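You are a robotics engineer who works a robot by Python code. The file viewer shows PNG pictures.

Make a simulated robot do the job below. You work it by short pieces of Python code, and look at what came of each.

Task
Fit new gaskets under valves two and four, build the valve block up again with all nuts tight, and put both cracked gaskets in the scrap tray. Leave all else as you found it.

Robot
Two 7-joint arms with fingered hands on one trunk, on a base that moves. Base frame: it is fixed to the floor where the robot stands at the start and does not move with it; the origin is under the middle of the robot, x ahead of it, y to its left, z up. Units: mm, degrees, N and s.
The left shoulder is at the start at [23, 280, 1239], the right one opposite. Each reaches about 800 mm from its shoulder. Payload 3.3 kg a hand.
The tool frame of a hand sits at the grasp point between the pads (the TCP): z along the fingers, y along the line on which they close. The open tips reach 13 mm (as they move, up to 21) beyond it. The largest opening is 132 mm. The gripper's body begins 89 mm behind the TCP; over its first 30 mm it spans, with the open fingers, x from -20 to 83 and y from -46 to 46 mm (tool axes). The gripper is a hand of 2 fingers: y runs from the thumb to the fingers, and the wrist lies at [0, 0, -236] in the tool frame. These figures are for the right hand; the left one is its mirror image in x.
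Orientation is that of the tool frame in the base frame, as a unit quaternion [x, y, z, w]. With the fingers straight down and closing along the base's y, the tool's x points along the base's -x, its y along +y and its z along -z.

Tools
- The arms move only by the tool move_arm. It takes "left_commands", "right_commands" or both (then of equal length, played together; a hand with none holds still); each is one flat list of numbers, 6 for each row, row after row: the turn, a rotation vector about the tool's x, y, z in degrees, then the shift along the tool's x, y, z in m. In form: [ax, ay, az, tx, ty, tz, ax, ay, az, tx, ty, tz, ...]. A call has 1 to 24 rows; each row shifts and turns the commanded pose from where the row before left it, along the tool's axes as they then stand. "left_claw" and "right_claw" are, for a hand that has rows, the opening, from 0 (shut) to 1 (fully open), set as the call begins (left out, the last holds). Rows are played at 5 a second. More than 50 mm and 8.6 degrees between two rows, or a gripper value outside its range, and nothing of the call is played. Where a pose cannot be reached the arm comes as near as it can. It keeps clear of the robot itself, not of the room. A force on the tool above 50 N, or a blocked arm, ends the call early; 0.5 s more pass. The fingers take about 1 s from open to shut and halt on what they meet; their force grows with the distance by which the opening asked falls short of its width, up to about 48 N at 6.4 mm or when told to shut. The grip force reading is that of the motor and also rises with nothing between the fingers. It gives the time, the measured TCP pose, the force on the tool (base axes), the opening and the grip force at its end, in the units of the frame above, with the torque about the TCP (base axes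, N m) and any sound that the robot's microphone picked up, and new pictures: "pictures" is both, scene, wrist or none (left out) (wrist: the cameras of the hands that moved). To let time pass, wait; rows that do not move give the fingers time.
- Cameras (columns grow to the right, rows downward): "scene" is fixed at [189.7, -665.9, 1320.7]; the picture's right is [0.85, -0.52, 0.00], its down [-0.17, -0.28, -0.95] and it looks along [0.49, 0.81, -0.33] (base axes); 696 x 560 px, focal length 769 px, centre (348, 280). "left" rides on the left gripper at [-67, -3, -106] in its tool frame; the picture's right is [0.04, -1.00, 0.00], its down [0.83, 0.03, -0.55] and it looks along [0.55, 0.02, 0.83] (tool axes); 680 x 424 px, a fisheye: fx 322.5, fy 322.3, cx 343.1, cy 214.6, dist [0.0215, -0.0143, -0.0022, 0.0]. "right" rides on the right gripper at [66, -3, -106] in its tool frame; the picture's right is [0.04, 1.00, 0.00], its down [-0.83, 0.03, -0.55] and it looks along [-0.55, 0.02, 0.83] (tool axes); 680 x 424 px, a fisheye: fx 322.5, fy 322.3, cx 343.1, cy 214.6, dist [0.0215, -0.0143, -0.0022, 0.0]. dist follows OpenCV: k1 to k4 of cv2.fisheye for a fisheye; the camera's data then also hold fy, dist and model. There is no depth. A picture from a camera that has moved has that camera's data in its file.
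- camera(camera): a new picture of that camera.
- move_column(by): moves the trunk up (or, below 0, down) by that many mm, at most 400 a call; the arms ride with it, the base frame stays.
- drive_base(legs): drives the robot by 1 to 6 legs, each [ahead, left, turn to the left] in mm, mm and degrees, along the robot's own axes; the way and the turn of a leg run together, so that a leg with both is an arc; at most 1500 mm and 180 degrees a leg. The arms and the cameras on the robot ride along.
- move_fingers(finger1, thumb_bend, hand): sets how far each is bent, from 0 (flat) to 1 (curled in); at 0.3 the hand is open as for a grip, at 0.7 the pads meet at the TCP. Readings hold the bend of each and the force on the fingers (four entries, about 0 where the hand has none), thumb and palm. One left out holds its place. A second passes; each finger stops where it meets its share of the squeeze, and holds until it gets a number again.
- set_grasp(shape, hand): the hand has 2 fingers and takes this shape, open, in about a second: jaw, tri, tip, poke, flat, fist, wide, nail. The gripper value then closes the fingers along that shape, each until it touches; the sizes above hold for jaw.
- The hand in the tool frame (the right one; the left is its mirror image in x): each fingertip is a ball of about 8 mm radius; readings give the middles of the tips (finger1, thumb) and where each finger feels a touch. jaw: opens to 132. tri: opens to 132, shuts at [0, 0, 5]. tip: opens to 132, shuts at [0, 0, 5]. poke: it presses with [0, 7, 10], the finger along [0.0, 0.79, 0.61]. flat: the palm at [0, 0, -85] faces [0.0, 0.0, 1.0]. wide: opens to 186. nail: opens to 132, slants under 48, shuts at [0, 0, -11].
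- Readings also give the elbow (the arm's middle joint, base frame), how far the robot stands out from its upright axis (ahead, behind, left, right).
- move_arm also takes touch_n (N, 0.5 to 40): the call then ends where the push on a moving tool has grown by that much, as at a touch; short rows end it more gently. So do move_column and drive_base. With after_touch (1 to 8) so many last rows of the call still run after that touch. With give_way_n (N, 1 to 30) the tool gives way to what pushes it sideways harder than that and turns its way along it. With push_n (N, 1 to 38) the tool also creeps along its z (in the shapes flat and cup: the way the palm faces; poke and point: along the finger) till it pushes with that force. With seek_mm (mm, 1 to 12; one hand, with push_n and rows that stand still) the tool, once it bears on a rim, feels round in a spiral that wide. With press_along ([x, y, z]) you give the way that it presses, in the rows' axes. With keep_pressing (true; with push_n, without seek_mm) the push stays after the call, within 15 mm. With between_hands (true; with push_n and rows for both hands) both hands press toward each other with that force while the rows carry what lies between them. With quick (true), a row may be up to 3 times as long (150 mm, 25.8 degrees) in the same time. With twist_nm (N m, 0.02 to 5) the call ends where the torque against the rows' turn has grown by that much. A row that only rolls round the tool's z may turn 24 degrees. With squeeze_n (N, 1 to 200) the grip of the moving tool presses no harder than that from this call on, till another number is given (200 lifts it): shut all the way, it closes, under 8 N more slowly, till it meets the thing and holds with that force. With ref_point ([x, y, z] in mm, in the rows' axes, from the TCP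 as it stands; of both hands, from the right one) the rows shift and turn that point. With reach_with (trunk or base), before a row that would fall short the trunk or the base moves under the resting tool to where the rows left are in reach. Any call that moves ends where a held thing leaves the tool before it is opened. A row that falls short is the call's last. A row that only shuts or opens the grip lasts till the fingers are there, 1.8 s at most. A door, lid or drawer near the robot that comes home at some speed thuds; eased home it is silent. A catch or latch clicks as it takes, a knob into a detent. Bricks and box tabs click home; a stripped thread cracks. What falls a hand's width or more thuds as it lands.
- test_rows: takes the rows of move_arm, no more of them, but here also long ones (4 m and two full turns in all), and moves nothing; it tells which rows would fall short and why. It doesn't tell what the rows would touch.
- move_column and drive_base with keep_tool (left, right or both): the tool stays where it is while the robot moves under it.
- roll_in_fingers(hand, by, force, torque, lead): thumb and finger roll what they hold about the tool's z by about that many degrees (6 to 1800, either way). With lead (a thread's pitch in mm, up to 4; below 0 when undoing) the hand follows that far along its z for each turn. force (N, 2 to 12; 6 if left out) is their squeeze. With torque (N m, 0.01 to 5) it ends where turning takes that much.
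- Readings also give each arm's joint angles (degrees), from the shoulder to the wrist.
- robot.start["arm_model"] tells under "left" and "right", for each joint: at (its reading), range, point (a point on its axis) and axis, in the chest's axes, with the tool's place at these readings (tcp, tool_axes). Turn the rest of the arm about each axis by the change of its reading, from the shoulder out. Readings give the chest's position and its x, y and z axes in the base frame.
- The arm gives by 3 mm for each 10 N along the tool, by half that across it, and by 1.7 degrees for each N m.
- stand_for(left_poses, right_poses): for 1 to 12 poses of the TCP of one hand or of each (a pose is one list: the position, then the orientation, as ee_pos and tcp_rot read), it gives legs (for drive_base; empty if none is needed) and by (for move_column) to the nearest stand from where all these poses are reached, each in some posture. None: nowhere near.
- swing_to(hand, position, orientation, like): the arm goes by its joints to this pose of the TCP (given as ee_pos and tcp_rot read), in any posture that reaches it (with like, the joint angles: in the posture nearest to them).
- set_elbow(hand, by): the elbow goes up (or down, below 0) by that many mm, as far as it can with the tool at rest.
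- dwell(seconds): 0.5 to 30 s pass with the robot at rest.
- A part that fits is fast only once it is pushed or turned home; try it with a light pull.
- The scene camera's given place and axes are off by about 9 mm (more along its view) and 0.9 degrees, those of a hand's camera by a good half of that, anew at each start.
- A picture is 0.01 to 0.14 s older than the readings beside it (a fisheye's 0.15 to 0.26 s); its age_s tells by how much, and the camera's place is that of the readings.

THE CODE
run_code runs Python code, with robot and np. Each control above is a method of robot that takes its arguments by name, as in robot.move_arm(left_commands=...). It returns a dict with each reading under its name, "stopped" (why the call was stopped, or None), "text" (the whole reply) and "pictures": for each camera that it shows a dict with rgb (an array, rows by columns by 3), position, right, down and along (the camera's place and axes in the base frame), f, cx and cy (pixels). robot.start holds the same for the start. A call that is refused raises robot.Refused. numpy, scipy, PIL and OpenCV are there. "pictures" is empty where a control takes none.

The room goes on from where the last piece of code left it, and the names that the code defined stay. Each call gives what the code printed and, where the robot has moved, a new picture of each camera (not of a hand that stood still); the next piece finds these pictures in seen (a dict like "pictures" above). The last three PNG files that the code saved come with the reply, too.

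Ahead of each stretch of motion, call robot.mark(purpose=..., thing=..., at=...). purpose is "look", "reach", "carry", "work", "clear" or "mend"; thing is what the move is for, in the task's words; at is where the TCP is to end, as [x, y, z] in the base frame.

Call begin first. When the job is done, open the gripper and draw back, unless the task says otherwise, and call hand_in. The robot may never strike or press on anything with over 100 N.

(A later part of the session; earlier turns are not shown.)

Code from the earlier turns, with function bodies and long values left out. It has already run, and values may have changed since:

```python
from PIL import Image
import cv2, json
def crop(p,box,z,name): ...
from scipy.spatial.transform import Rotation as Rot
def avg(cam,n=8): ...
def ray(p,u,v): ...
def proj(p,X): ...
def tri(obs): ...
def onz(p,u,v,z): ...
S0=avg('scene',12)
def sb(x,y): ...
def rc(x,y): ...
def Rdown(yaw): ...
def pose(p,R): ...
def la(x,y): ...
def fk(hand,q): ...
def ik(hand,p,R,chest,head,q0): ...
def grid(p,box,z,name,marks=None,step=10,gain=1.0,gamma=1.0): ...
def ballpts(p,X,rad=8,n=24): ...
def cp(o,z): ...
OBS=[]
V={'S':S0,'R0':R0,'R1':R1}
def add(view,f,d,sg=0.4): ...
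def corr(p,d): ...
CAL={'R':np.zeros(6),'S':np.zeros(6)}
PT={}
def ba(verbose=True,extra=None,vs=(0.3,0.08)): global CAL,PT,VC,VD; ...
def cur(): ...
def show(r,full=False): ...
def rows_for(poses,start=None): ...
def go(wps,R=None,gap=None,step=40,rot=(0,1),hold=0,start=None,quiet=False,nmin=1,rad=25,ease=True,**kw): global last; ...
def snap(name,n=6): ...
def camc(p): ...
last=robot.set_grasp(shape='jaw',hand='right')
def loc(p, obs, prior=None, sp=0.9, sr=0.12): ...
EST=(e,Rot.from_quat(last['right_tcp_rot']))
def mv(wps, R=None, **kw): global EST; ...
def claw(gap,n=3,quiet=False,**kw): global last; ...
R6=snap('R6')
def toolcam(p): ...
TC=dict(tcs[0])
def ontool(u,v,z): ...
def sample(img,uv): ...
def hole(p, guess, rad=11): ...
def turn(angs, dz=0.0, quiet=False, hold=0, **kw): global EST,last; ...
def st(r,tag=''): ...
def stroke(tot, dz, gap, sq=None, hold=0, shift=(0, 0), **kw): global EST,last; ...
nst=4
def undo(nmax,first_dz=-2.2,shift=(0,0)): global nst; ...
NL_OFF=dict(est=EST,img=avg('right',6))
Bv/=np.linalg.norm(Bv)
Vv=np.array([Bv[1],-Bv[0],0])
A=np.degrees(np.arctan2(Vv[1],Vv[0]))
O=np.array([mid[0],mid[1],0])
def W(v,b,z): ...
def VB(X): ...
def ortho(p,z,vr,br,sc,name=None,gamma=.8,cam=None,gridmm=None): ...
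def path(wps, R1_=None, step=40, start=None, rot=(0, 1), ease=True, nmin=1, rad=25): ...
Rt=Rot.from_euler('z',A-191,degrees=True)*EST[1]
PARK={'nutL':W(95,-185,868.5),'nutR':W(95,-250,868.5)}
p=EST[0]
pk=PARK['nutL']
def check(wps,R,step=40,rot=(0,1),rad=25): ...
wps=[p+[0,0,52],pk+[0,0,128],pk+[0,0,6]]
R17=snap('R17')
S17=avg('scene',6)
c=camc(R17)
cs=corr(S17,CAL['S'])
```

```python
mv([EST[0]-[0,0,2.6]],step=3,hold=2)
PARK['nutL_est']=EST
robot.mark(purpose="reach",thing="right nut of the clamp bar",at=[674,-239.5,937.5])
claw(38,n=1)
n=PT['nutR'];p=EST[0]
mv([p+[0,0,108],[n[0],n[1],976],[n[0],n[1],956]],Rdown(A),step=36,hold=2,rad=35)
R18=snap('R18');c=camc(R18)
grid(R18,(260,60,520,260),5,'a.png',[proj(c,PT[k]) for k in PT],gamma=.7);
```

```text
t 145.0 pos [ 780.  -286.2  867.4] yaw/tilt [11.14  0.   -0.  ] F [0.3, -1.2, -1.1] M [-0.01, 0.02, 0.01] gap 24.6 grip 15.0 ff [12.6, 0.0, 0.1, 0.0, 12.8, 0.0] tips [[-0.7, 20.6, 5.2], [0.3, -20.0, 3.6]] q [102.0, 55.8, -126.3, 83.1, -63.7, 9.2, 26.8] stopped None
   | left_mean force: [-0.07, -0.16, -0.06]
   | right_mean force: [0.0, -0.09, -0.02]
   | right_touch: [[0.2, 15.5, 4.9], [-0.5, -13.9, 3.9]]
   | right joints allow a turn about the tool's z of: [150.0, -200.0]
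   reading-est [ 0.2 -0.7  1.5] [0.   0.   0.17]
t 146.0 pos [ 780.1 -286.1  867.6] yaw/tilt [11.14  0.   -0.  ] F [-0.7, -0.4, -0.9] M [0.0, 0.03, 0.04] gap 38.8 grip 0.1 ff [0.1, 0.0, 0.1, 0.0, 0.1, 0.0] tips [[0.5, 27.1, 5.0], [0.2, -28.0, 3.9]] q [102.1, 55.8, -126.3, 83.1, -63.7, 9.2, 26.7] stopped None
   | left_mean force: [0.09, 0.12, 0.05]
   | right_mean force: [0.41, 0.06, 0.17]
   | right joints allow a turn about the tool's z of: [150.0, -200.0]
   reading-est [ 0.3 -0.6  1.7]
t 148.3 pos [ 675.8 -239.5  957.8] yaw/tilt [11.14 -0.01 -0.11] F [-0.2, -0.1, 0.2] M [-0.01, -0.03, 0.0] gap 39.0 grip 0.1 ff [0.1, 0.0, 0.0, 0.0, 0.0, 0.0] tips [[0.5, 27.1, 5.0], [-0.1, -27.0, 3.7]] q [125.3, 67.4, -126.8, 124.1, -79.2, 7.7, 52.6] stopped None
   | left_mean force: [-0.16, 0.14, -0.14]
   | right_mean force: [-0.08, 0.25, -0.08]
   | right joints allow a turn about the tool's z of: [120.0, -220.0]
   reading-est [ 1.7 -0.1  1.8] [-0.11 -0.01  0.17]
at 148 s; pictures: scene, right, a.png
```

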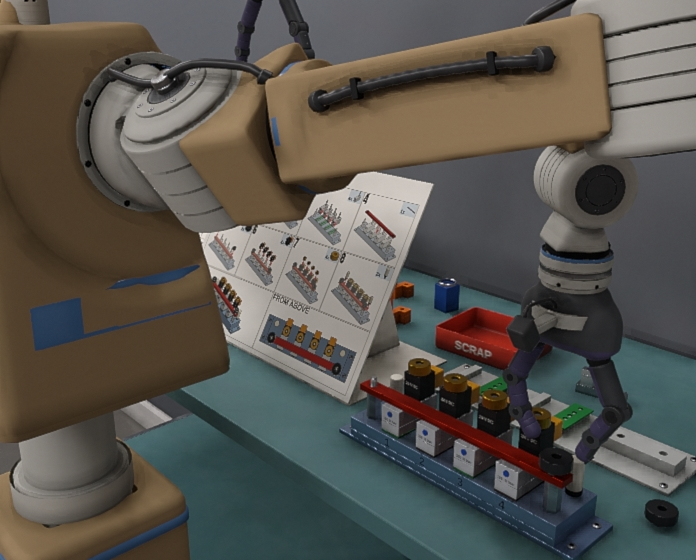

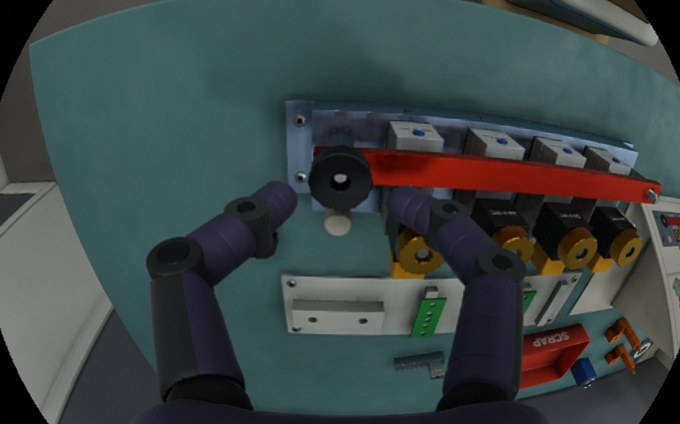

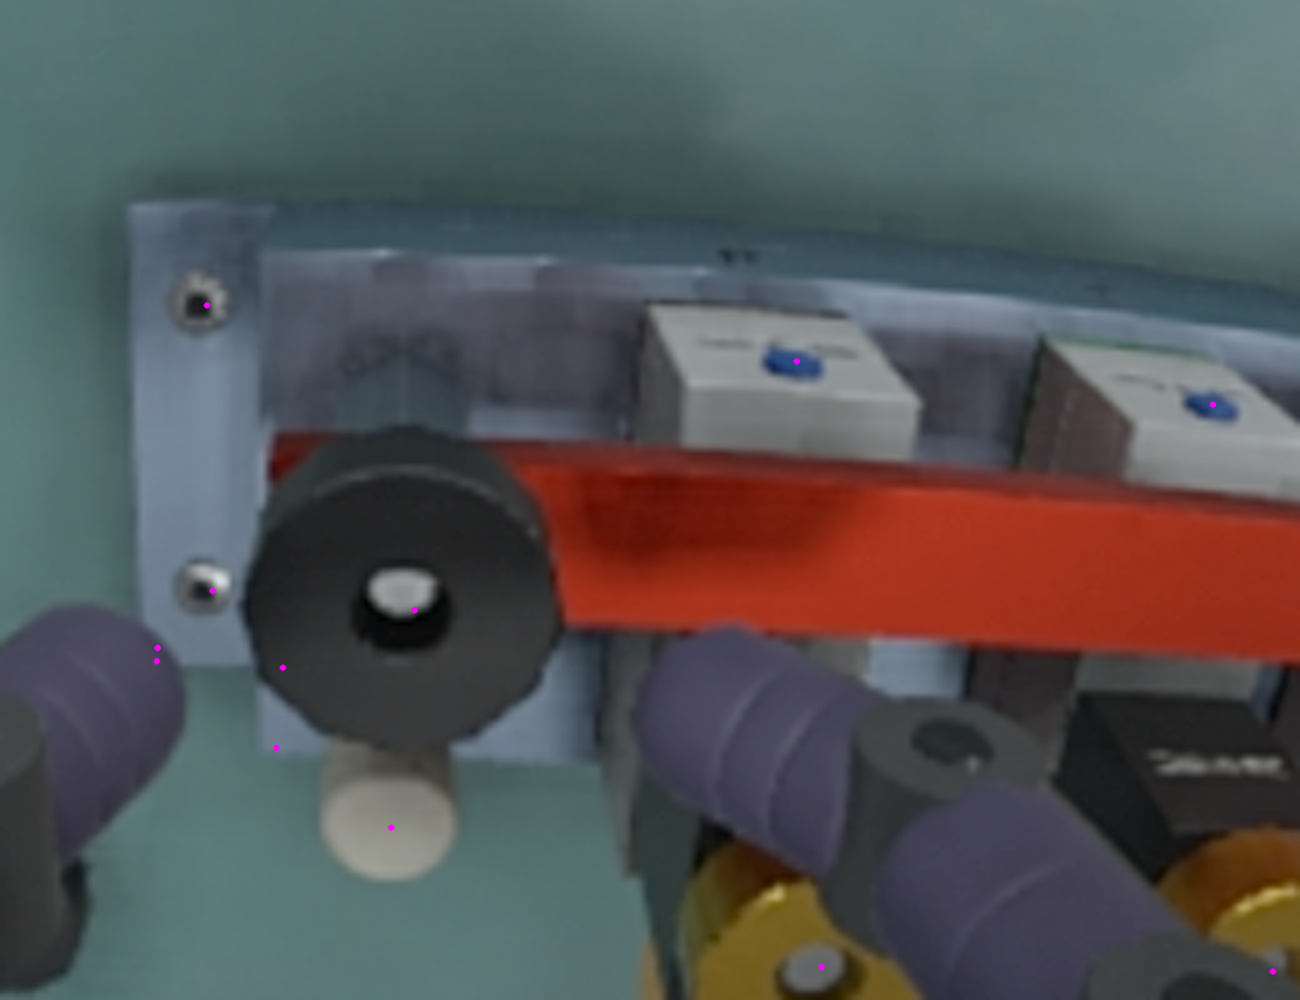

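```python
f=cp((260,60),5)
ob={'nutR':(402,610),'scrR1':(199,304),'scrR2':(203,589),'dot4':(793,363),'dot3':(1211,406),'silR':(388,829),'b4':(813,973)}
add('R18',f,ob,0.4)
ba(verbose=False,vs=(0.7,0.12));print({k:v.round(2) for k,v in CAL.items()},VD['R18'].round(2),VB(PT['nutR']).round(1),VB(PT['nutL']).round(1))
e=loc(R18,[(k,f(*v),.4) for k,v in ob.items()],prior=(EST[0]+[.6,-.3,.5],1.0));print(e,EST[0])
def retc():
    tcs=[toolcam(V[k]) for k in V if k!='S']
    for k in('position','right','down','along'): TC[k]=np.mean([t[k] for t in tcs],0)
retc()
EST=(e,EST[1]);n=PT['nutR']
mv([[n[0],n[1],937.3]],gap=34,step=10,hold=1)
R19=avg('right',4);h=hole(R19,(341,205));print(h.round(1),ontool(h[0],h[1],0).round(1),'(left nut, well centred: 341, 206)')
grid(R19,(270,140,420,260),6,'a.png',gamma=.7);
```

```text
{'R': array([ 0.55,  0.43, -8.94,  0.48,  0.32,  0.24]), 'S': array([-3.72, -4.83,  1.63, -0.3 ,  0.26,  0.26])} [ 0.46 -0.2   0.53 -0.02  0.04 -0.04] [  -0.1 -120.1  937.4] [ -0.1 118.9 937.7]
offset from reading [-0.08  0.45 -0.64 -0.06  0.04 -0.04] res [ 0.5  0.4 -0.  -0.1  0.6  0.4 -0.3 -0.1 -0.2 -0.1 -0.7 -0.   0.3 -0.2]
[ 675.71845102 -239.05358174  957.15739474] [ 674.1435853  -239.38959401  956.        ]
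t 149.4 pos [ 673.  -239.9  937.6] yaw/tilt [11.14  0.11 -0.01] F [0.2, 0.4, 0.8] M [-0.01, 0.0, 0.02] gap 33.9 grip 0.0 ff [0.0, 0.0, 0.0, 0.0, 0.0, 0.0] tips [[-0.8, 25.9, 6.4], [-0.9, -25.8, 5.3]] q [123.9, 67.3, -130.2, 124.1, -75.5, 4.8, 52.3] stopped None
   | right joints allow a turn about the tool's z of: [120.0, -220.0]
   reading-est [-1.1 -0.1  0.3] [-0.01  0.11  0.17]
[339.3 208.4  11.7  10. ] [-0.7 -0.1  0. ] (left nut, well centred: 341, 206)
at 149 s; pictures: scene, right, a.png
```

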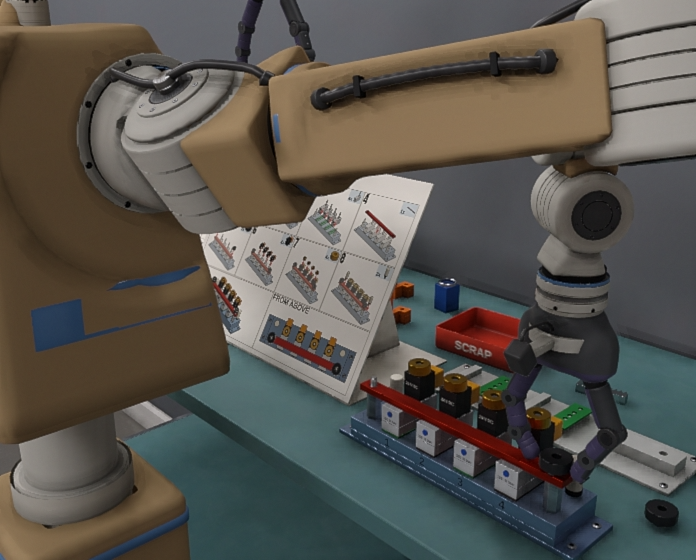

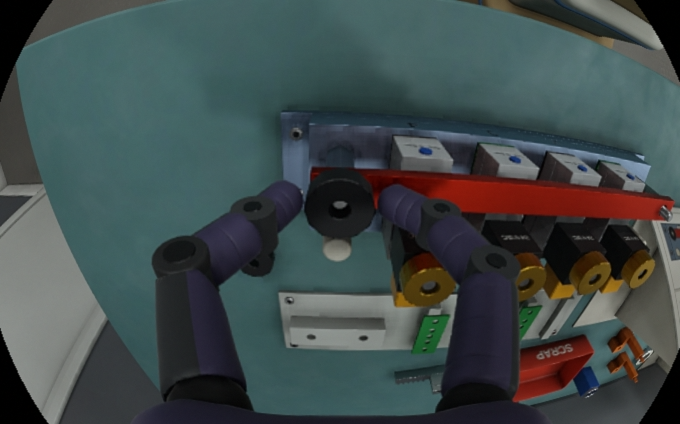

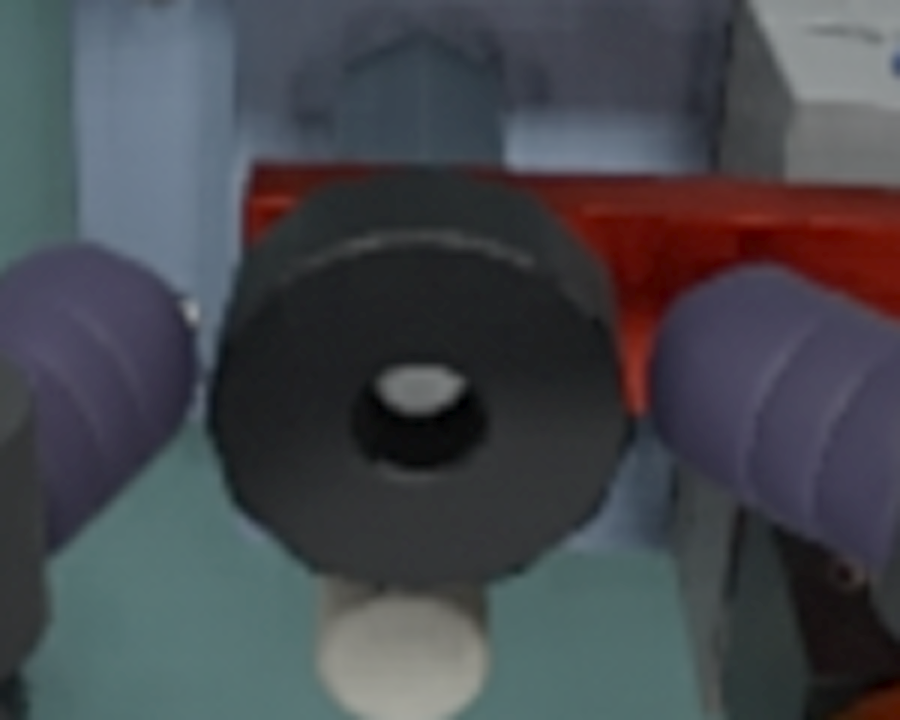

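```python
robot.mark(purpose="work",thing="right nut of the clamp bar",at=[674.5,-240,945])
mv([EST[0]+Vv*0.9-Bv*0.4],gap=0,squeeze_n=35,hold=3)
for i in range(6):
    r=turn([2.0],quiet=True,hold=1);print(i,r['right_moment'],r['right_contact_force'],(Rot.from_quat(r['right_tcp_rot'])*Rdown(0).inv()).as_euler('zyx',degrees=True).round(2),r['stopped'])
    if abs(r['right_moment'][2])>0.8: break
st(last)
```

```text
t 150.9 pos [ 671.1 -240.5  938.7] yaw/tilt [11.02  0.34 -0.03] F [-2.5, -0.9, 0.6] M [0.07, 0.02, -0.04] gap 24.1 grip 35.4 ff [30.9, 0.0, 0.0, 0.0, 32.1, 0.0] tips [[0.2, 19.0, 5.0], [-0.3, -20.4, 4.0]] q [123.8, 67.2, -130.2, 123.9, -75.5, 5.0, 52.2] stopped None
   | left_mean force: [-0.07, -0.03, 0.09]
   | right_mean force: [-3.29, -2.2, 0.27]
   | right_touch: [[-1.7, 14.5, 5.2], [-1.1, -14.4, 4.6]]
   | right joints allow a turn about the tool's z of: [120.0, -220.0]
   reading-est [-4.  -0.5  1.4] [-0.03  0.34  0.05]
0 [0.02, 0.03, -0.06] [-2.6, -3.4, -0.4] [12.86  0.44 -0.17] None
1 [0.03, 0.04, -0.08] [-5.2, -2.7, 0.3] [14.82  0.13  0.1 ] None
2 [0.03, 0.03, -0.06] [-3.6, -4.1, -1.1] [16.68  0.58  0.03] None
3 [0.0, 0.03, -0.1] [-3.2, -4.0, 0.5] [18.53  0.15  0.21] None
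4 [-0.05, 0.03, -0.06] [-3.5, -4.8, 0.4] [20.51  0.38  0.16] None
5 [0.03, 0.04, -0.07] [-4.1, -5.1, 0.7] [22.96  0.22 -0.05] None
 t 154.1 pos [671.1, -240.9, 938.2] est [ 675.1 -240.   937.3] F [-4.1, -5.1, 0.7] Mz -0.07 gap 24.8 hole [3.40800000e+02 2.62485391e+09 1.10000000e+01] touch [[-1.4, 14.3, 4.9], [-0.8, -15.4, 3.7]] None []
at 154 s; pictures: scene, right
```

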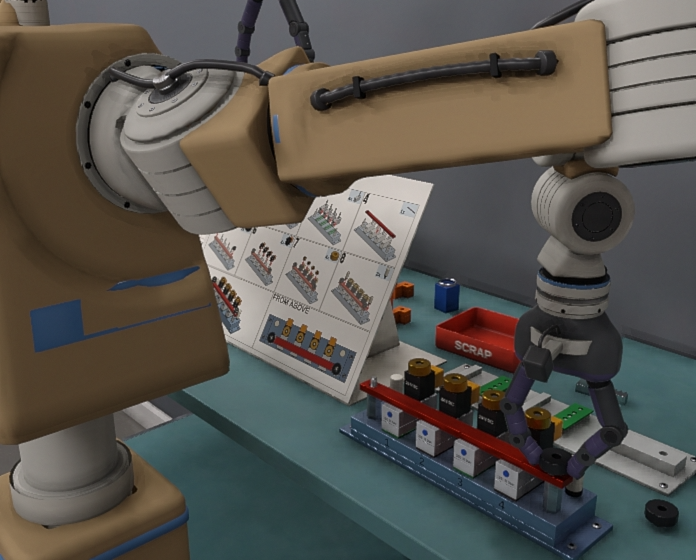

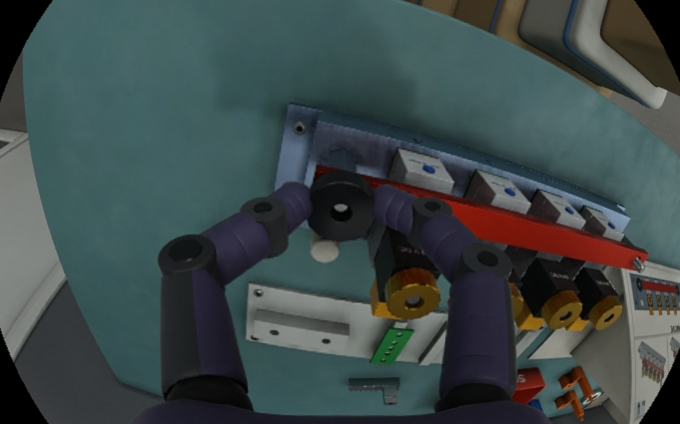

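```python
def hole(p,guess,rad=11.3):
    im=p['rgb'];best=None
    t=np.radians(np.linspace(-15,195,36));D=np.c_[np.cos(t),np.sin(t)*.86]
    g=cv2.GaussianBlur(im.astype(np.float32).mean(-1),(0,0),.6)
    from scipy.ndimage import map_coordinates
    def score(c):
        a=c+D*(rad+1.2);b=c+D*(rad-1.2)
        va=map_coordinates(g,[a[:,1],a[:,0]],order=1);vb=map_coordinates(g,[b[:,1],b[:,0]],order=1)
        return np.mean((va-vb)/(va+vb+12))
    c=np.array(guess,float)
    for stp,n in((1,9),(.2,5)):
        cs=[c+[i*stp,j*stp] for i in range(-n,n+1) for j in range(-n,n+1)];sc=[score(x) for x in cs];c=cs[int(np.argmax(sc))]
    return np.r_[c,max(sc)]
print(hole(NL_OFF['img'],(341,206)),hole(R19,(341,206)),hole(R6,(341,206)),hole(seen['right'],(341,206)))
ref=np.array([-2.0,-0.2,0]);c0=EST[0]+EST[1].apply(ref)
r=turn([12,20,22,22,17],dz=0.3,quiet=True,ref_point=list(ref),squeeze_n=15,hold=1)
EST=(np.r_[(c0-EST[1].apply(ref))[:2],EST[0][2]],EST[1]);st(r)
sh=c0-EST[0]-Vv*0.5
r=stroke(-105,0,34,shift=sh[:2],hold=2);st(r)
```

```text
[340.6        206.2          0.40083748] [339.2        208.2          0.34502748] [341.        204.6         0.5201329] [340.8        211.2          0.36950174]
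 t 155.5 pos [674.8, -243.0, 938.5] est [ 677.7 -241.3  937.6] F [-1.5, -3.6, 0.3] Mz -0.01 gap 23.4 hole [342.4 210.8   0.5] touch [[-1.2, 14.3, 5.1], [-1.9, -15.3, 4.2]] None []
 t 157.9 pos [674.2, -239.8, 937.1] est [ 676.5 -239.5  937.6] F [-0.11, 0.05, 0.29] Mz 0.0 gap 33.2 hole [338.2 204.4   0.3] touch None None []
at 158 s; pictures: scene, right
```

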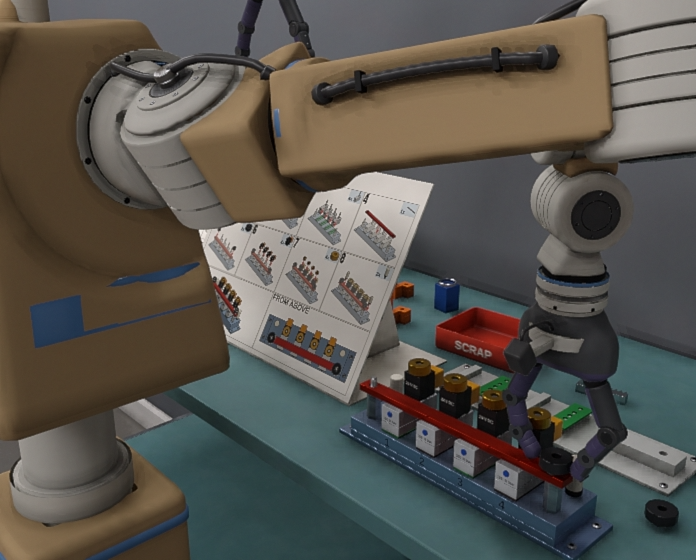

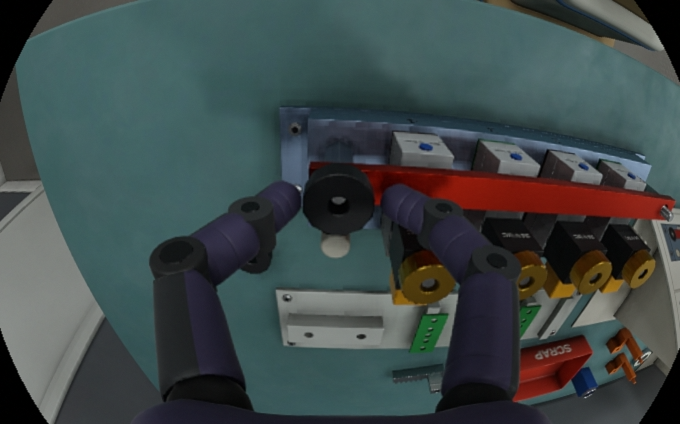

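```python
def stroke(tot,dz,gap,sq=None,hold=0,pre=(0,0),**kw):
    global last,EST
    n=int(np.ceil(abs(tot)/22.));w=np.ones(n)
    if n>2: w[0]=w[-1]=.9
    w/=w.sum();rows=[0.,0.,0.,float(pre[0])/1000,float(pre[1])/1000,0.];R=EST[1];sh=R.apply([pre[0],pre[1],0])
    for a in w: rows+=[0,0,-float(tot*a),0,0,-float(dz*a)/1000]
    rows+=[0.]*6*hold
    if sq: kw['squeeze_n']=sq
    last=robot.move_arm(right_commands=rows,right_claw=gap/132,**kw)
    EST=(EST[0]+sh+[0,0,dz],Rot.from_euler('z',tot,degrees=True)*R)
    return last
def centre(target=(340.6,205.8),gain=.7):
    h=hole(avg('right',2),target);e=np.array([-(h[1]-target[1])*.49,(h[0]-target[0])*.405])
    return (e*gain if np.hypot(*e)>.4 and h[2]>.15 else np.zeros(2)),h
def undo(nmax,back_first=True):
    global nst
    for i in range(nmax):
        if i or back_first:
            r=stroke(-105,-2.2,34,hold=1)
            if r['stopped']: st(r,'back');return False
        e,h=centre();print('  open',h.round(1),e.round(1))
        if np.abs(e).max()>2: return False
        r=stroke(105,2.5,0,sq=15,hold=2,pre=e);nst+=1;h=st(r,str(nst))
        if r['stopped'] or (r['right_mean force'][2]>-0.8 and nst>8) or r['right_finger_gap']<22: return True
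    return False
nst=1
print(undo(16,False))
S20=avg('scene',6)
Image.fromarray(np.hstack([grid(S0,(525,425,595,495),9,None,gamma=.7),grid(S20,(525,425,595,495),9,None,gamma=.7)])).save('a.png')
```

```text
open [338.2 204.2   0.3] [ 0.5 -0.7]
2 t 160.3 pos [675.2, -240.5, 939.1] est [ 676.1 -240.3  940.1] F [-1.9, 1.58, -5.57] Mz 0.0 gap 25.4 hole [341.  205.4   0.4] touch [[0.1, 13.5, 4.6], [-0.6, -15.7, 5.0]] None []
  open [342.6 204.6   0.3] [0.4 0.6]
3 t 165.8 pos [674.4, -240.8, 939.4] est [ 675.6 -239.8  940.4] F [0.64, -1.21, -3.71] Mz -0.05 gap 26.0 hole [340.6 204.6   0.5] touch [[-0.9, 14.1, 4.7], [0.5, -14.8, 4.5]] None []
  open [340.  205.2   0.3] [0. 0.]
4 t 170.8 pos [674.6, -241.1, 939.8] est [ 675.6 -239.8  940.7] F [-0.21, -3.44, -1.73] Mz -0.03 gap 25.0 hole [340.6 205.4   0.5] touch [[0.6, 14.0, 4.8], [-1.1, -15.2, 4.2]] None []
  open [339.2 208.    0.3] [-0.8 -0.4]
5 t 176.0 pos [673.8, -241.5, 939.2] est [ 676.4 -240.1  941. ] F [-1.56, 0.91, -3.81] Mz -0.04 gap 24.9 hole [342.  207.    0.4] touch [[0.0, 14.8, 5.3], [-0.2, -14.2, 3.9]] None []
  open [339.4 205.2   0.3] [ 0.2 -0.3]
6 t 181.3 pos [673.6, -239.5, 939.1] est [ 676.3 -240.4  941.3] F [0.21, 3.92, -2.83] Mz -0.03 gap 24.0 hole [341.6 203.8   0.5] touch [[2.0, 15.1, 4.3], [1.1, -14.8, 5.2]] None []
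  open [341.4 206.8   0.3] [-0.3  0.2]
7 t 186.5 pos [675.2, -240.1, 939.2] est [ 676.6 -240.2  941.6] F [0.63, 0.63, -3.11] Mz -0.05 gap 23.2 hole [342.  206.2   0.5] touch [[-0.2, 15.6, 4.9], [-0.2, -13.8, 5.0]] None []
  open [342.  205.8   0.4] [-0.   0.4]
8 t 191.2 pos [674.3, -241.0, 939.8] est [ 676.5 -239.8  941.9] F [-0.98, 0.54, -2.55] Mz -0.05 gap 24.3 hole [342.  207.4   0.5] touch [[-1.0, 14.2, 4.8], [1.5, -15.3, 4.2]] None []
  open [340.  205.    0.3] [ 0.3 -0.2]
9 t 195.9 pos [674.5, -241.4, 941.0] est [ 676.3 -240.   942.2] F [-1.34, 2.19, -4.73] Mz -0.01 gap 23.5 hole [341.8 206.8   0.5] touch [[-0.8, 15.2, 5.3], [0.1, -15.4, 5.0]] None []
  open [341.4 206.6   0.3] [-0.3  0.2]
10 t 201.2 pos [675.0, -241.2, 941.2] est [ 676.5 -239.7  942.5] F [-1.73, -0.02, -0.61] Mz -0.01 gap 24.5 hole [343.  206.8   0.5] touch [[-1.1, 15.3, 5.3], [0.7, -13.8, 4.9]] None []
True
at 201 s; pictures: scene, right, a.png
```

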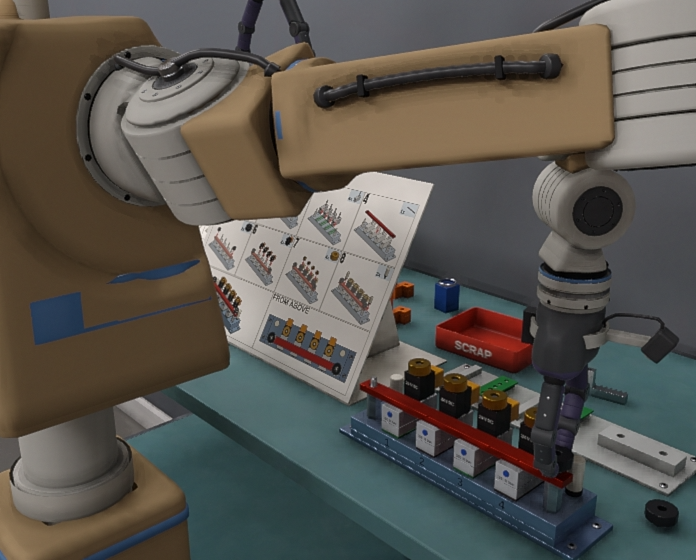

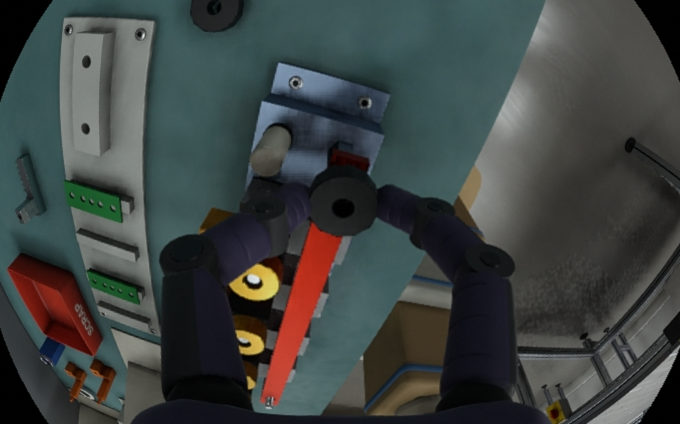

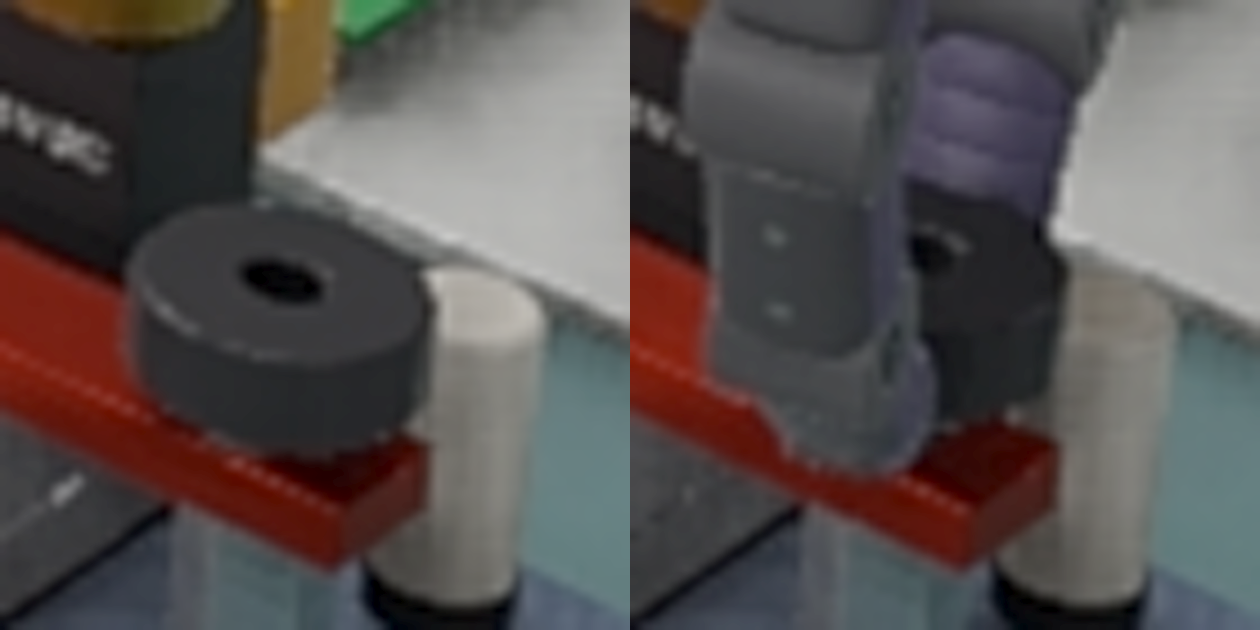

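```python
r=mv([EST[0]+[0,0,2.0]],hold=3,quiet=True);st(r)
def undo(nmax,first=-3.0):
    global nst
    for i in range(nmax):
        r=stroke(-105,first if i==0 else -3.0,34,hold=1)
        if r['stopped']: st(r,'back');return False
        e,h=centre(gain=.5);print('  open',h.round(1),e.round(1))
        if np.abs(e).max()>2: return False
        r=stroke(105,3.3,0,sq=15,hold=2,pre=e);nst+=1;h=st(r,str(nst))
        if r['stopped'] or r['right_mean force'][2]>-0.8 or r['right_finger_gap']<22: return True
    return False
if r['right_mean force'][2]<-1.2: print(undo(8,-4.0))
S20=avg('scene',6)
Image.fromarray(np.hstack([grid(S0,(525,425,595,495),9,None,gamma=.7),grid(S20,(525,425,595,495),9,None,gamma=.7)])).save('a.png')
```

```text
t 202.0 pos [676.0, -240.5, 941.0] est [ 676.5 -239.7  944.5] F [-0.85, 0.22, -2.99] Mz -0.04 gap 24.4 hole [342.6 206.2   0.5] touch [[-1.0, 14.5, 4.7], [0.7, -13.5, 4.1]] None []
  open [340.4 205.6   0.3] [0. 0.]
11 t 207.3 pos [674.6, -240.0, 941.5] est [ 676.5 -239.7  943.8] F [-2.42, 1.03, -5.78] Mz -0.1 gap 24.7 hole [342.2 206.6   0.5] touch [[0.7, 15.9, 4.8], [-1.2, -14.4, 5.4]] None []
  open [339.4 207.2   0.3] [-0.3 -0.2]
12 t 213.0 pos [673.5, -240.5, 942.1] est [ 676.9 -239.9  944.1] F [-2.53, 0.7, -6.45] Mz -0.04 gap 23.4 hole [342.8 206.2   0.5] touch [[-0.7, 14.8, 4.9], [0.4, -14.5, 4.2]] None []
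  open [343.  204.6   0.3] [0.3 0.5]
13 t 218.3 pos [676.0, -240.5, 940.6] est [ 676.5 -239.5  944.4] F [-1.6, 1.6, -5.94] Mz -0.01 gap 24.2 hole [342.6 206.4   0.5] touch [[1.2, 15.1, 4.9], [-1.2, -14.3, 3.8]] None []
  open [339.4 205.8   0.4] [-0.  -0.2]
14 t 223.3 pos [673.7, -241.4, 942.4] est [ 676.5 -239.7  944.7] F [-1.76, 1.14, -3.2] Mz -0.04 gap 23.8 hole [342.  206.2   0.5] touch [[-0.2, 15.4, 4.6], [0.0, -13.9, 4.3]] None []
  open [339.  206.2   0.3] [-0.1 -0.3]
15 t 227.9 pos [675.1, -241.3, 944.4] est [ 676.7 -240.   945. ] F [-2.35, 0.16, -0.7] Mz -0.04 gap 24.7 hole [341.2 206.4   0.4] touch [[1.4, 14.1, 4.8], [-1.1, -15.3, 4.4]] None []
True
at 228 s; pictures: scene, right, a.png
```

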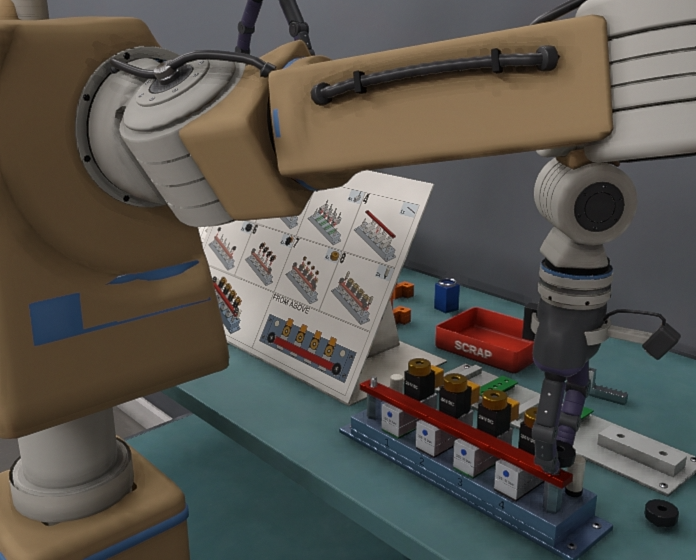

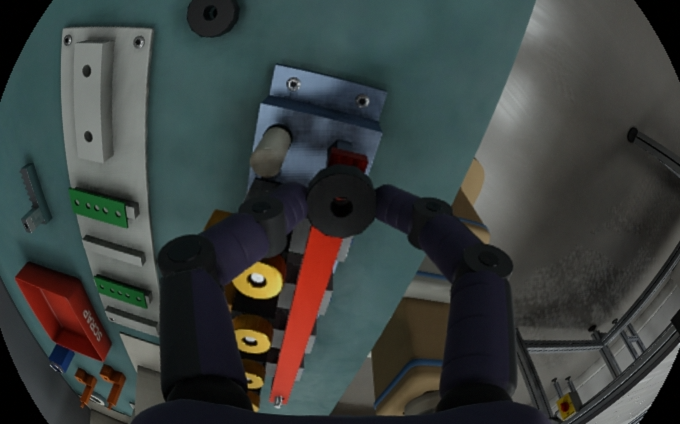

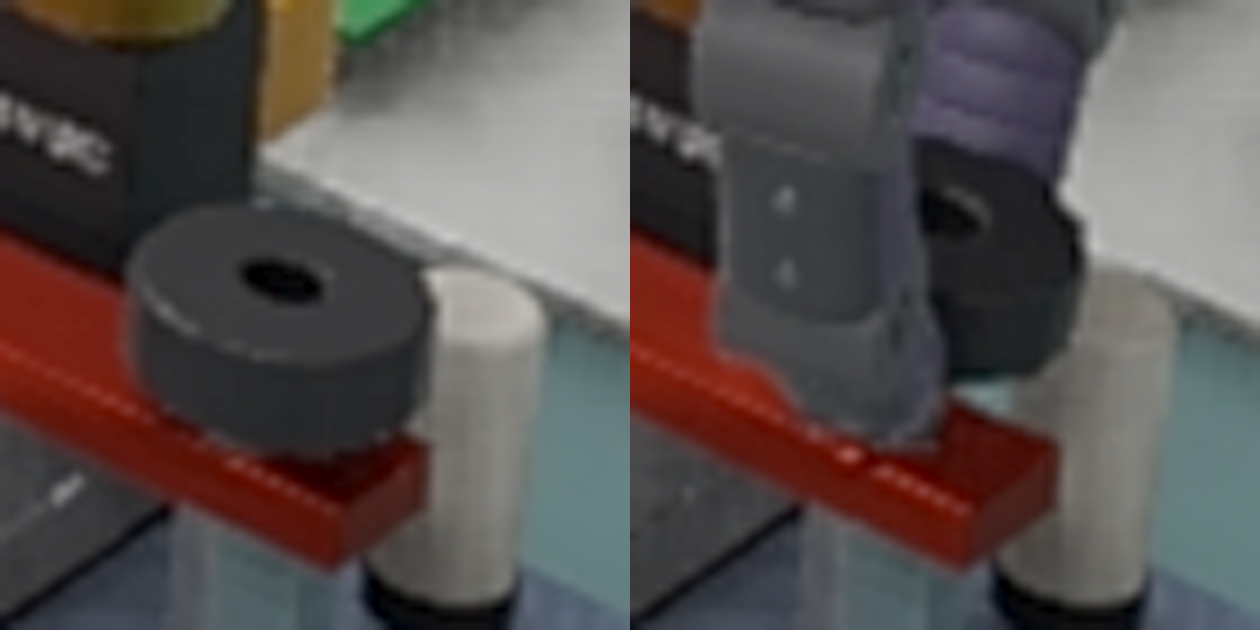

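```python
EST=(EST[0]-[2.0,0.3,0.3],EST[1])
p=EST[0];pk=W(95,-245,865.3)
robot.mark(purpose="carry",thing="right nut of the clamp bar",at=list(map(float,pk)))
r=mv([p+[0,0,12]],step=6,ease=False,quiet=True,hold=1);st(r)
if r['right_contact_force'][2]>-3 and r['right_finger_gap']>22:
    wps=[p+[0,0,30],pk+[0,0,95],pk+[0,0,6]]
    mv(wps,Rdown(A+90),step=32,rot=(0.1,0.8),quiet=True,rad=40)
    r=mv([pk],step=3,hold=3);st(r)
    R21=snap('R21');V.pop('R21');grid(R21,(270,140,420,260),6,'a.png',gamma=.6)
```

```text
t 228.8 pos [675.2, -240.7, 957.1] est [ 674.7 -240.3  956.7] F [0.3, -0.5, 0.1] Mz -0.01 gap 24.7 hole [341.  207.    0.5] touch [[1.0, 14.3, 4.8], [-1.3, -15.1, 4.6]] None []
t 232.7 pos [ 790.2 -344.1  866. ] yaw/tilt [101.03  -0.02  -0.16] F [-0.9, 0.2, -0.3] M [0.01, 0.0, 0.0] gap 24.7 grip 15.0 ff [13.1, 0.1, 0.0, 0.0, 13.0, 0.1] tips [[0.1, 19.4, 5.4], [0.4, -21.2, 4.0]] q [97.0, 58.3, -121.3, 69.2, -66.3, 11.8, -78.2] stopped None
   | left_mean force: [0.13, -0.02, -0.02]
   | right_mean force: [-0.06, -0.24, -0.13]
   | right_touch: [[2.1, 13.3, 4.9], [-1.1, -14.8, 4.3]]
   | right joints allow a turn about the tool's z of: [260.0, -100.0]
   reading-est [-1.1  0.3  0.7] [-0.16 -0.02  0.07]
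 t 232.7 pos [790.2, -344.1, 866.0] est [ 791.3 -344.4  865.3] F [-0.06, -0.24, -0.13] Mz 0.0 gap 24.7 hole [340.8 206.8   0.5] touch [[2.1, 13.3, 4.9], [-1.1, -14.8, 4.3]] None []
at 233 s; pictures: scene, right, a.png
```

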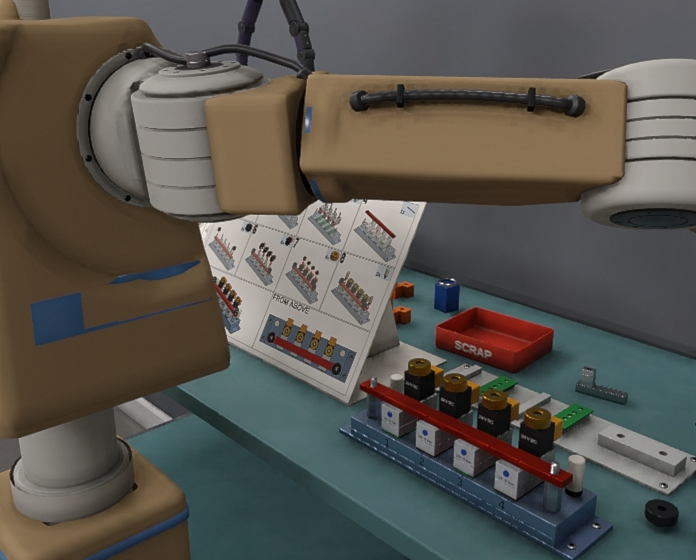

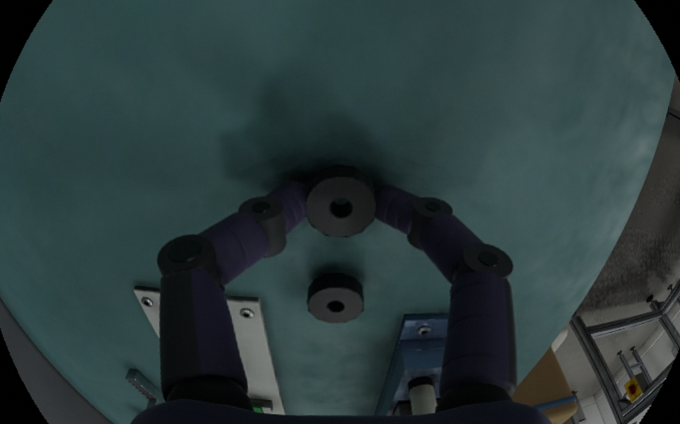

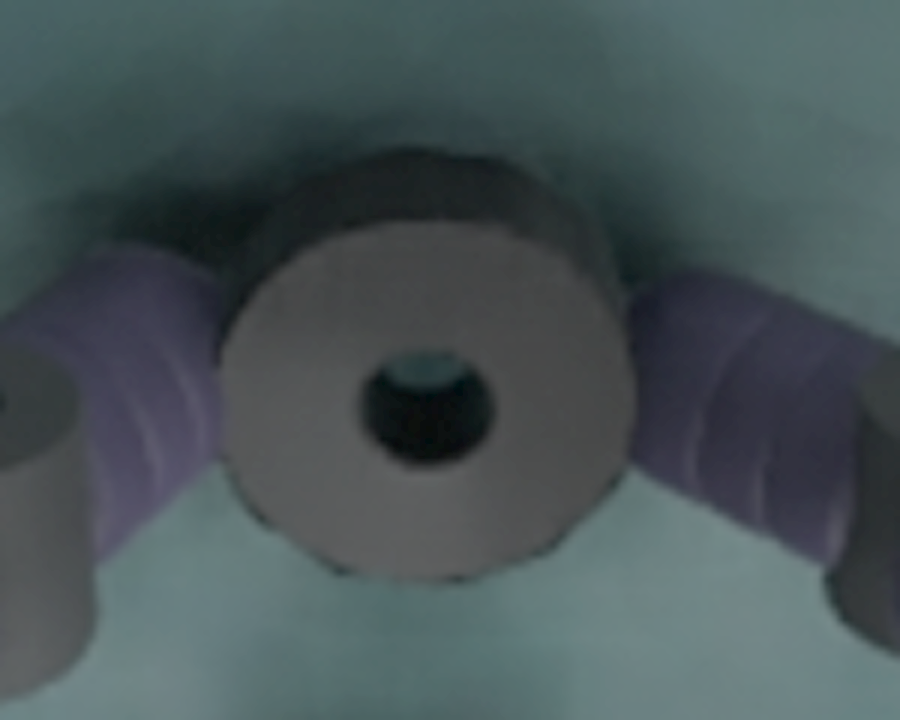

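```python
S21=avg('scene',8);cs=corr(S21,CAL['S'])
grid(S21,(520,440,696,540),7,'a.png',gamma=.7)
grid(S21,(345,365,405,425),12,'b.png',gamma=.7)
grid(R21,(280,255,460,400),6,'c.png',[proj(camc(R21),PT[k]) for k in PT],gamma=.6);
```

```text
at 233 s; pictures: a.png, b.png, c.png
```

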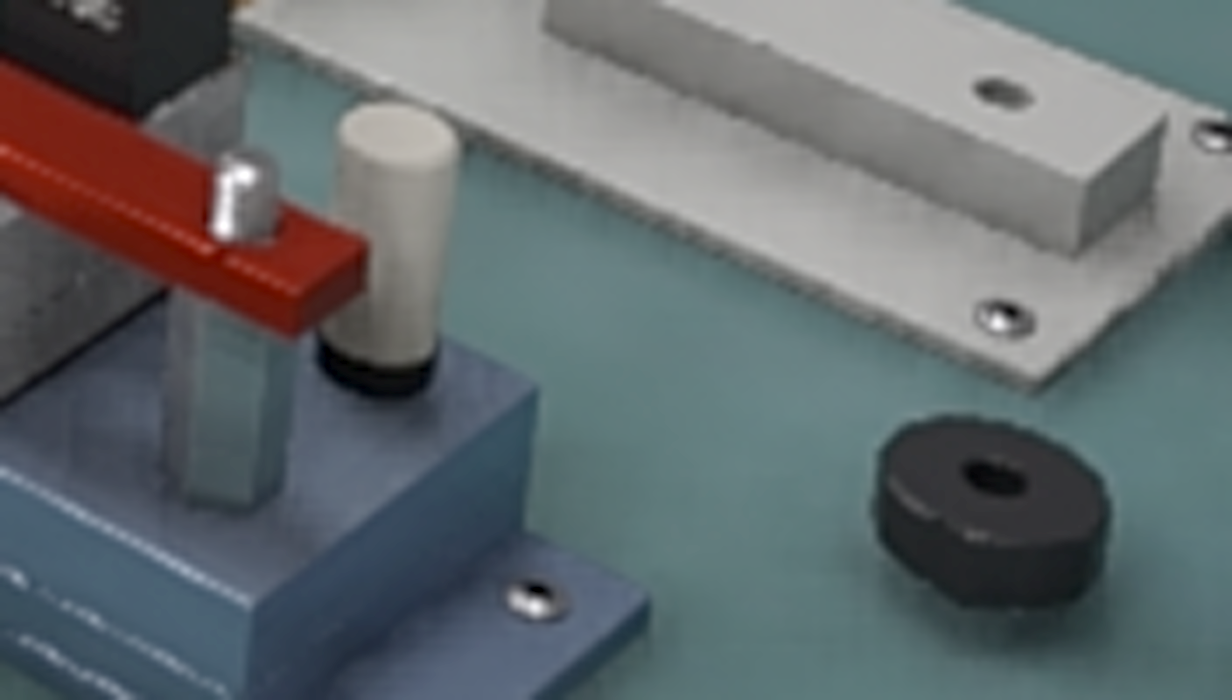

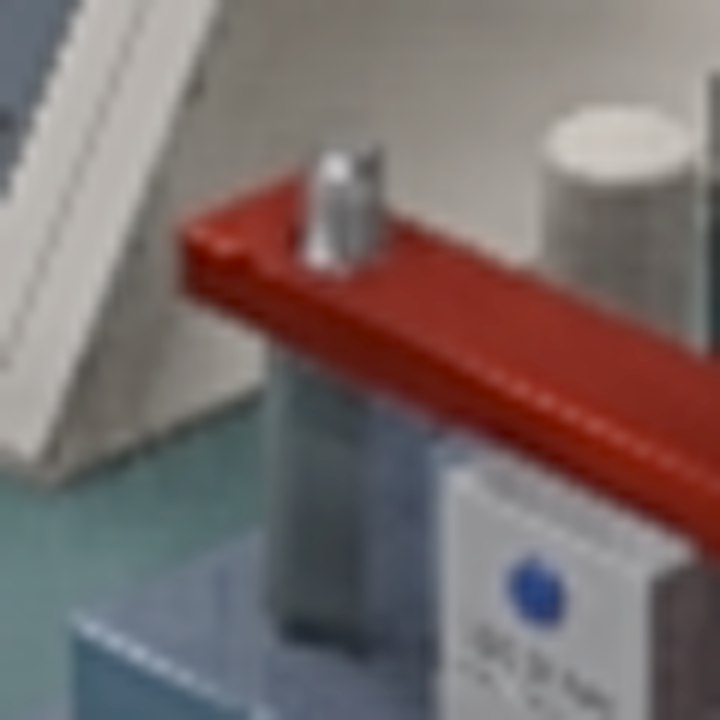

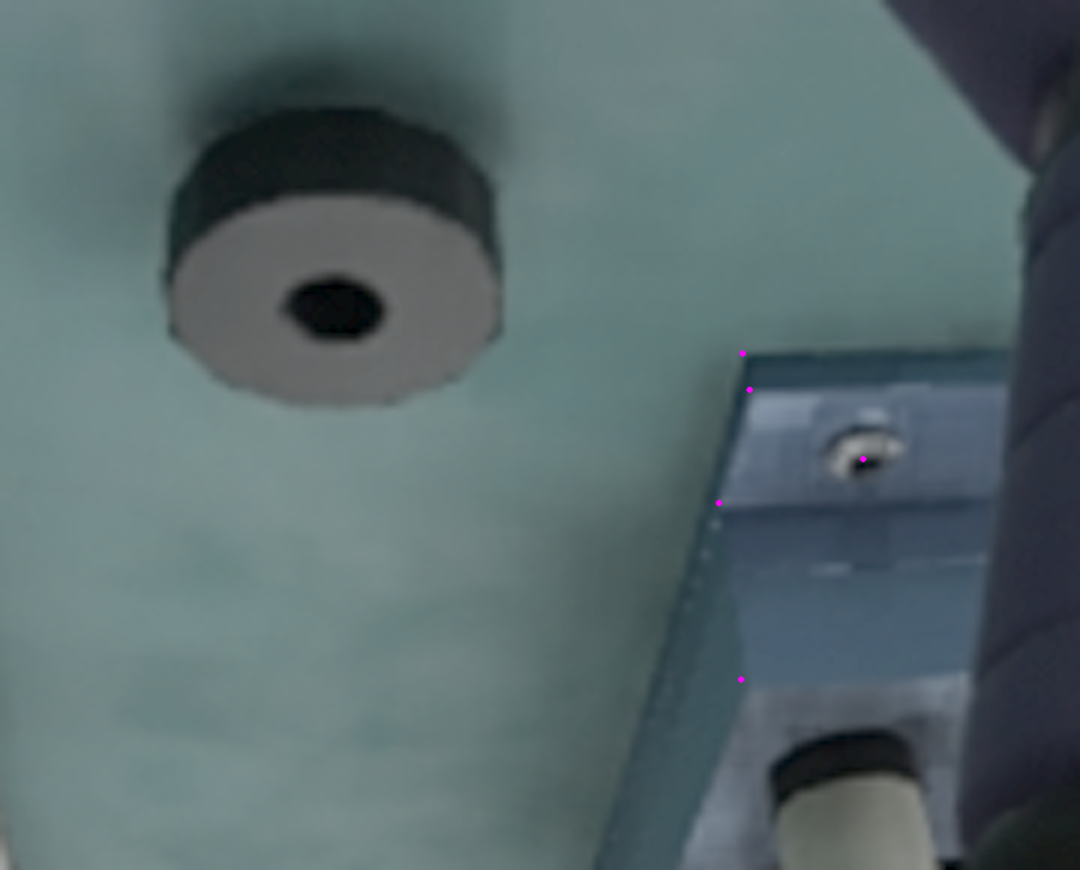

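```python
V['R21']=R21
f=cp((280,255),6);g=cp((520,440),7);g2=cp((345,365),12)
add('R21',f,{'nutLp':(335,308),'scrR2':(865,464),'pRRb':(745,355),'pRR':(752,392),'jRR':(722,509),'mRR':(743,685)},0.45)
add('S',g,{'nutLp':(994,477),'barFR':(297,297),'barFRb':(294,342),'barRR':(367,245),'mFR':(250,608)},0.35)
add('R18',cp((260,60),5),{'barFR':(270,467),'barFRb':(276,433),'mFR':(264,252)},0.5)
ba(verbose=False,vs=(0.7,0.12));retc();print({k:v.round(2) for k,v in CAL.items()},VD['R21'].round(2))
for k in ['nutLp','barFR','barFRb','mFR','mRR','pRRb','nutR','nutL','b2','b4']: print(k,VB(PT[k]).round(1))
cs=VC['S']
def onplane(p,uv,n,X0):
    d=ray(p,*uv);return p['position']+d*((X0-p['position'])@n)/(d@n)
print('barRR',VB(onz(cs,*g(367,245),PT['barFR'][2])).round(1))
print('stud R top',VB(onplane(cs,g(245,166),Vv,O)).round(1),'stud L top',VB(onplane(cs,g2(346,158),Vv,O)).round(1))
print('bar left',VB(onplane(cs,g2(180,232),Vv,PT['barFR'])).round(1),VB(onplane(cs,g2(182,292),Vv,PT['barFR'])).round(1))
```

```text
{'R': array([ 0.58,  0.41, -8.78,  0.51,  0.3 ,  0.23]), 'S': array([-3.39, -5.15,  1.36, -0.33,  0.24,  0.29])} [-0.08 -0.08  0.18  0.04 -0.02 -0.04]
nutLp [  96.  -183.9  866.7]
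barFR [  -7.  -133.6  919.2]
barFRb [  -8.  -133.7  912.7]
mFR [ -18.9 -137.6  879.1]
mRR [  52.5 -137.2  878.8]
pRRb [  52.2 -157.8  850.4]
nutR [  -0.1 -120.1  937.3]
nutL [ -0.1 118.9 937.6]
b2 [ 30.   25.3 953.3]
b4 [ 29.8 -78.6 952.8]
barRR [   9.5 -133.   919.2]
stud R top [   0.  -119.6  929.1] stud L top [  0.  118.8 929.9]
bar left [ -7.  134.3 918.8] [ -7.  134.  912.5]
at 233 s; pictures: none, as the robot has not moved
```

```python
PARK['nutR_est']=EST
robot.mark(purpose="reach",thing="clamp bar",at=list(map(float,W(0,-0.5,921))))
claw(38,n=1,quiet=True)
p=EST[0]
mv([p+[0,0,120],W(0,-0.5,990),W(0,-0.5,968)],Rdown(A+90),step=38,hold=2,rad=45)
R22=snap('R22');c=camc(R22)
grid(R22,(200,0,460,260),4,'a.png',[proj(c,PT[k]) for k in PT],gamma=.7);
```

```text
t 236.8 pos [ 652.4 -123.2  966.8] yaw/tilt [101.03  -0.02  -0.16] F [0.8, -1.0, 0.2] M [0.02, 0.01, -0.02] gap 38.1 grip 0.0 ff [0.0, 0.0, 0.0, 0.1, 0.1, 0.1] tips [[0.3, 27.3, 6.2], [-0.2, -26.9, 3.7]] q [119.8, 45.7, -119.5, 133.9, -70.8, 8.5, -6.1] stopped None
   | left_mean force: [0.1, -0.08, -0.02]
   | right_mean force: [0.03, 0.47, -0.59]
   | right joints allow a turn about the tool's z of: [180.0, -160.0]
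   reading-est [ 0.9 -0.8 -1.2] [-0.16 -0.02  0.07]
at 237 s; pictures: scene, right, a.png
```

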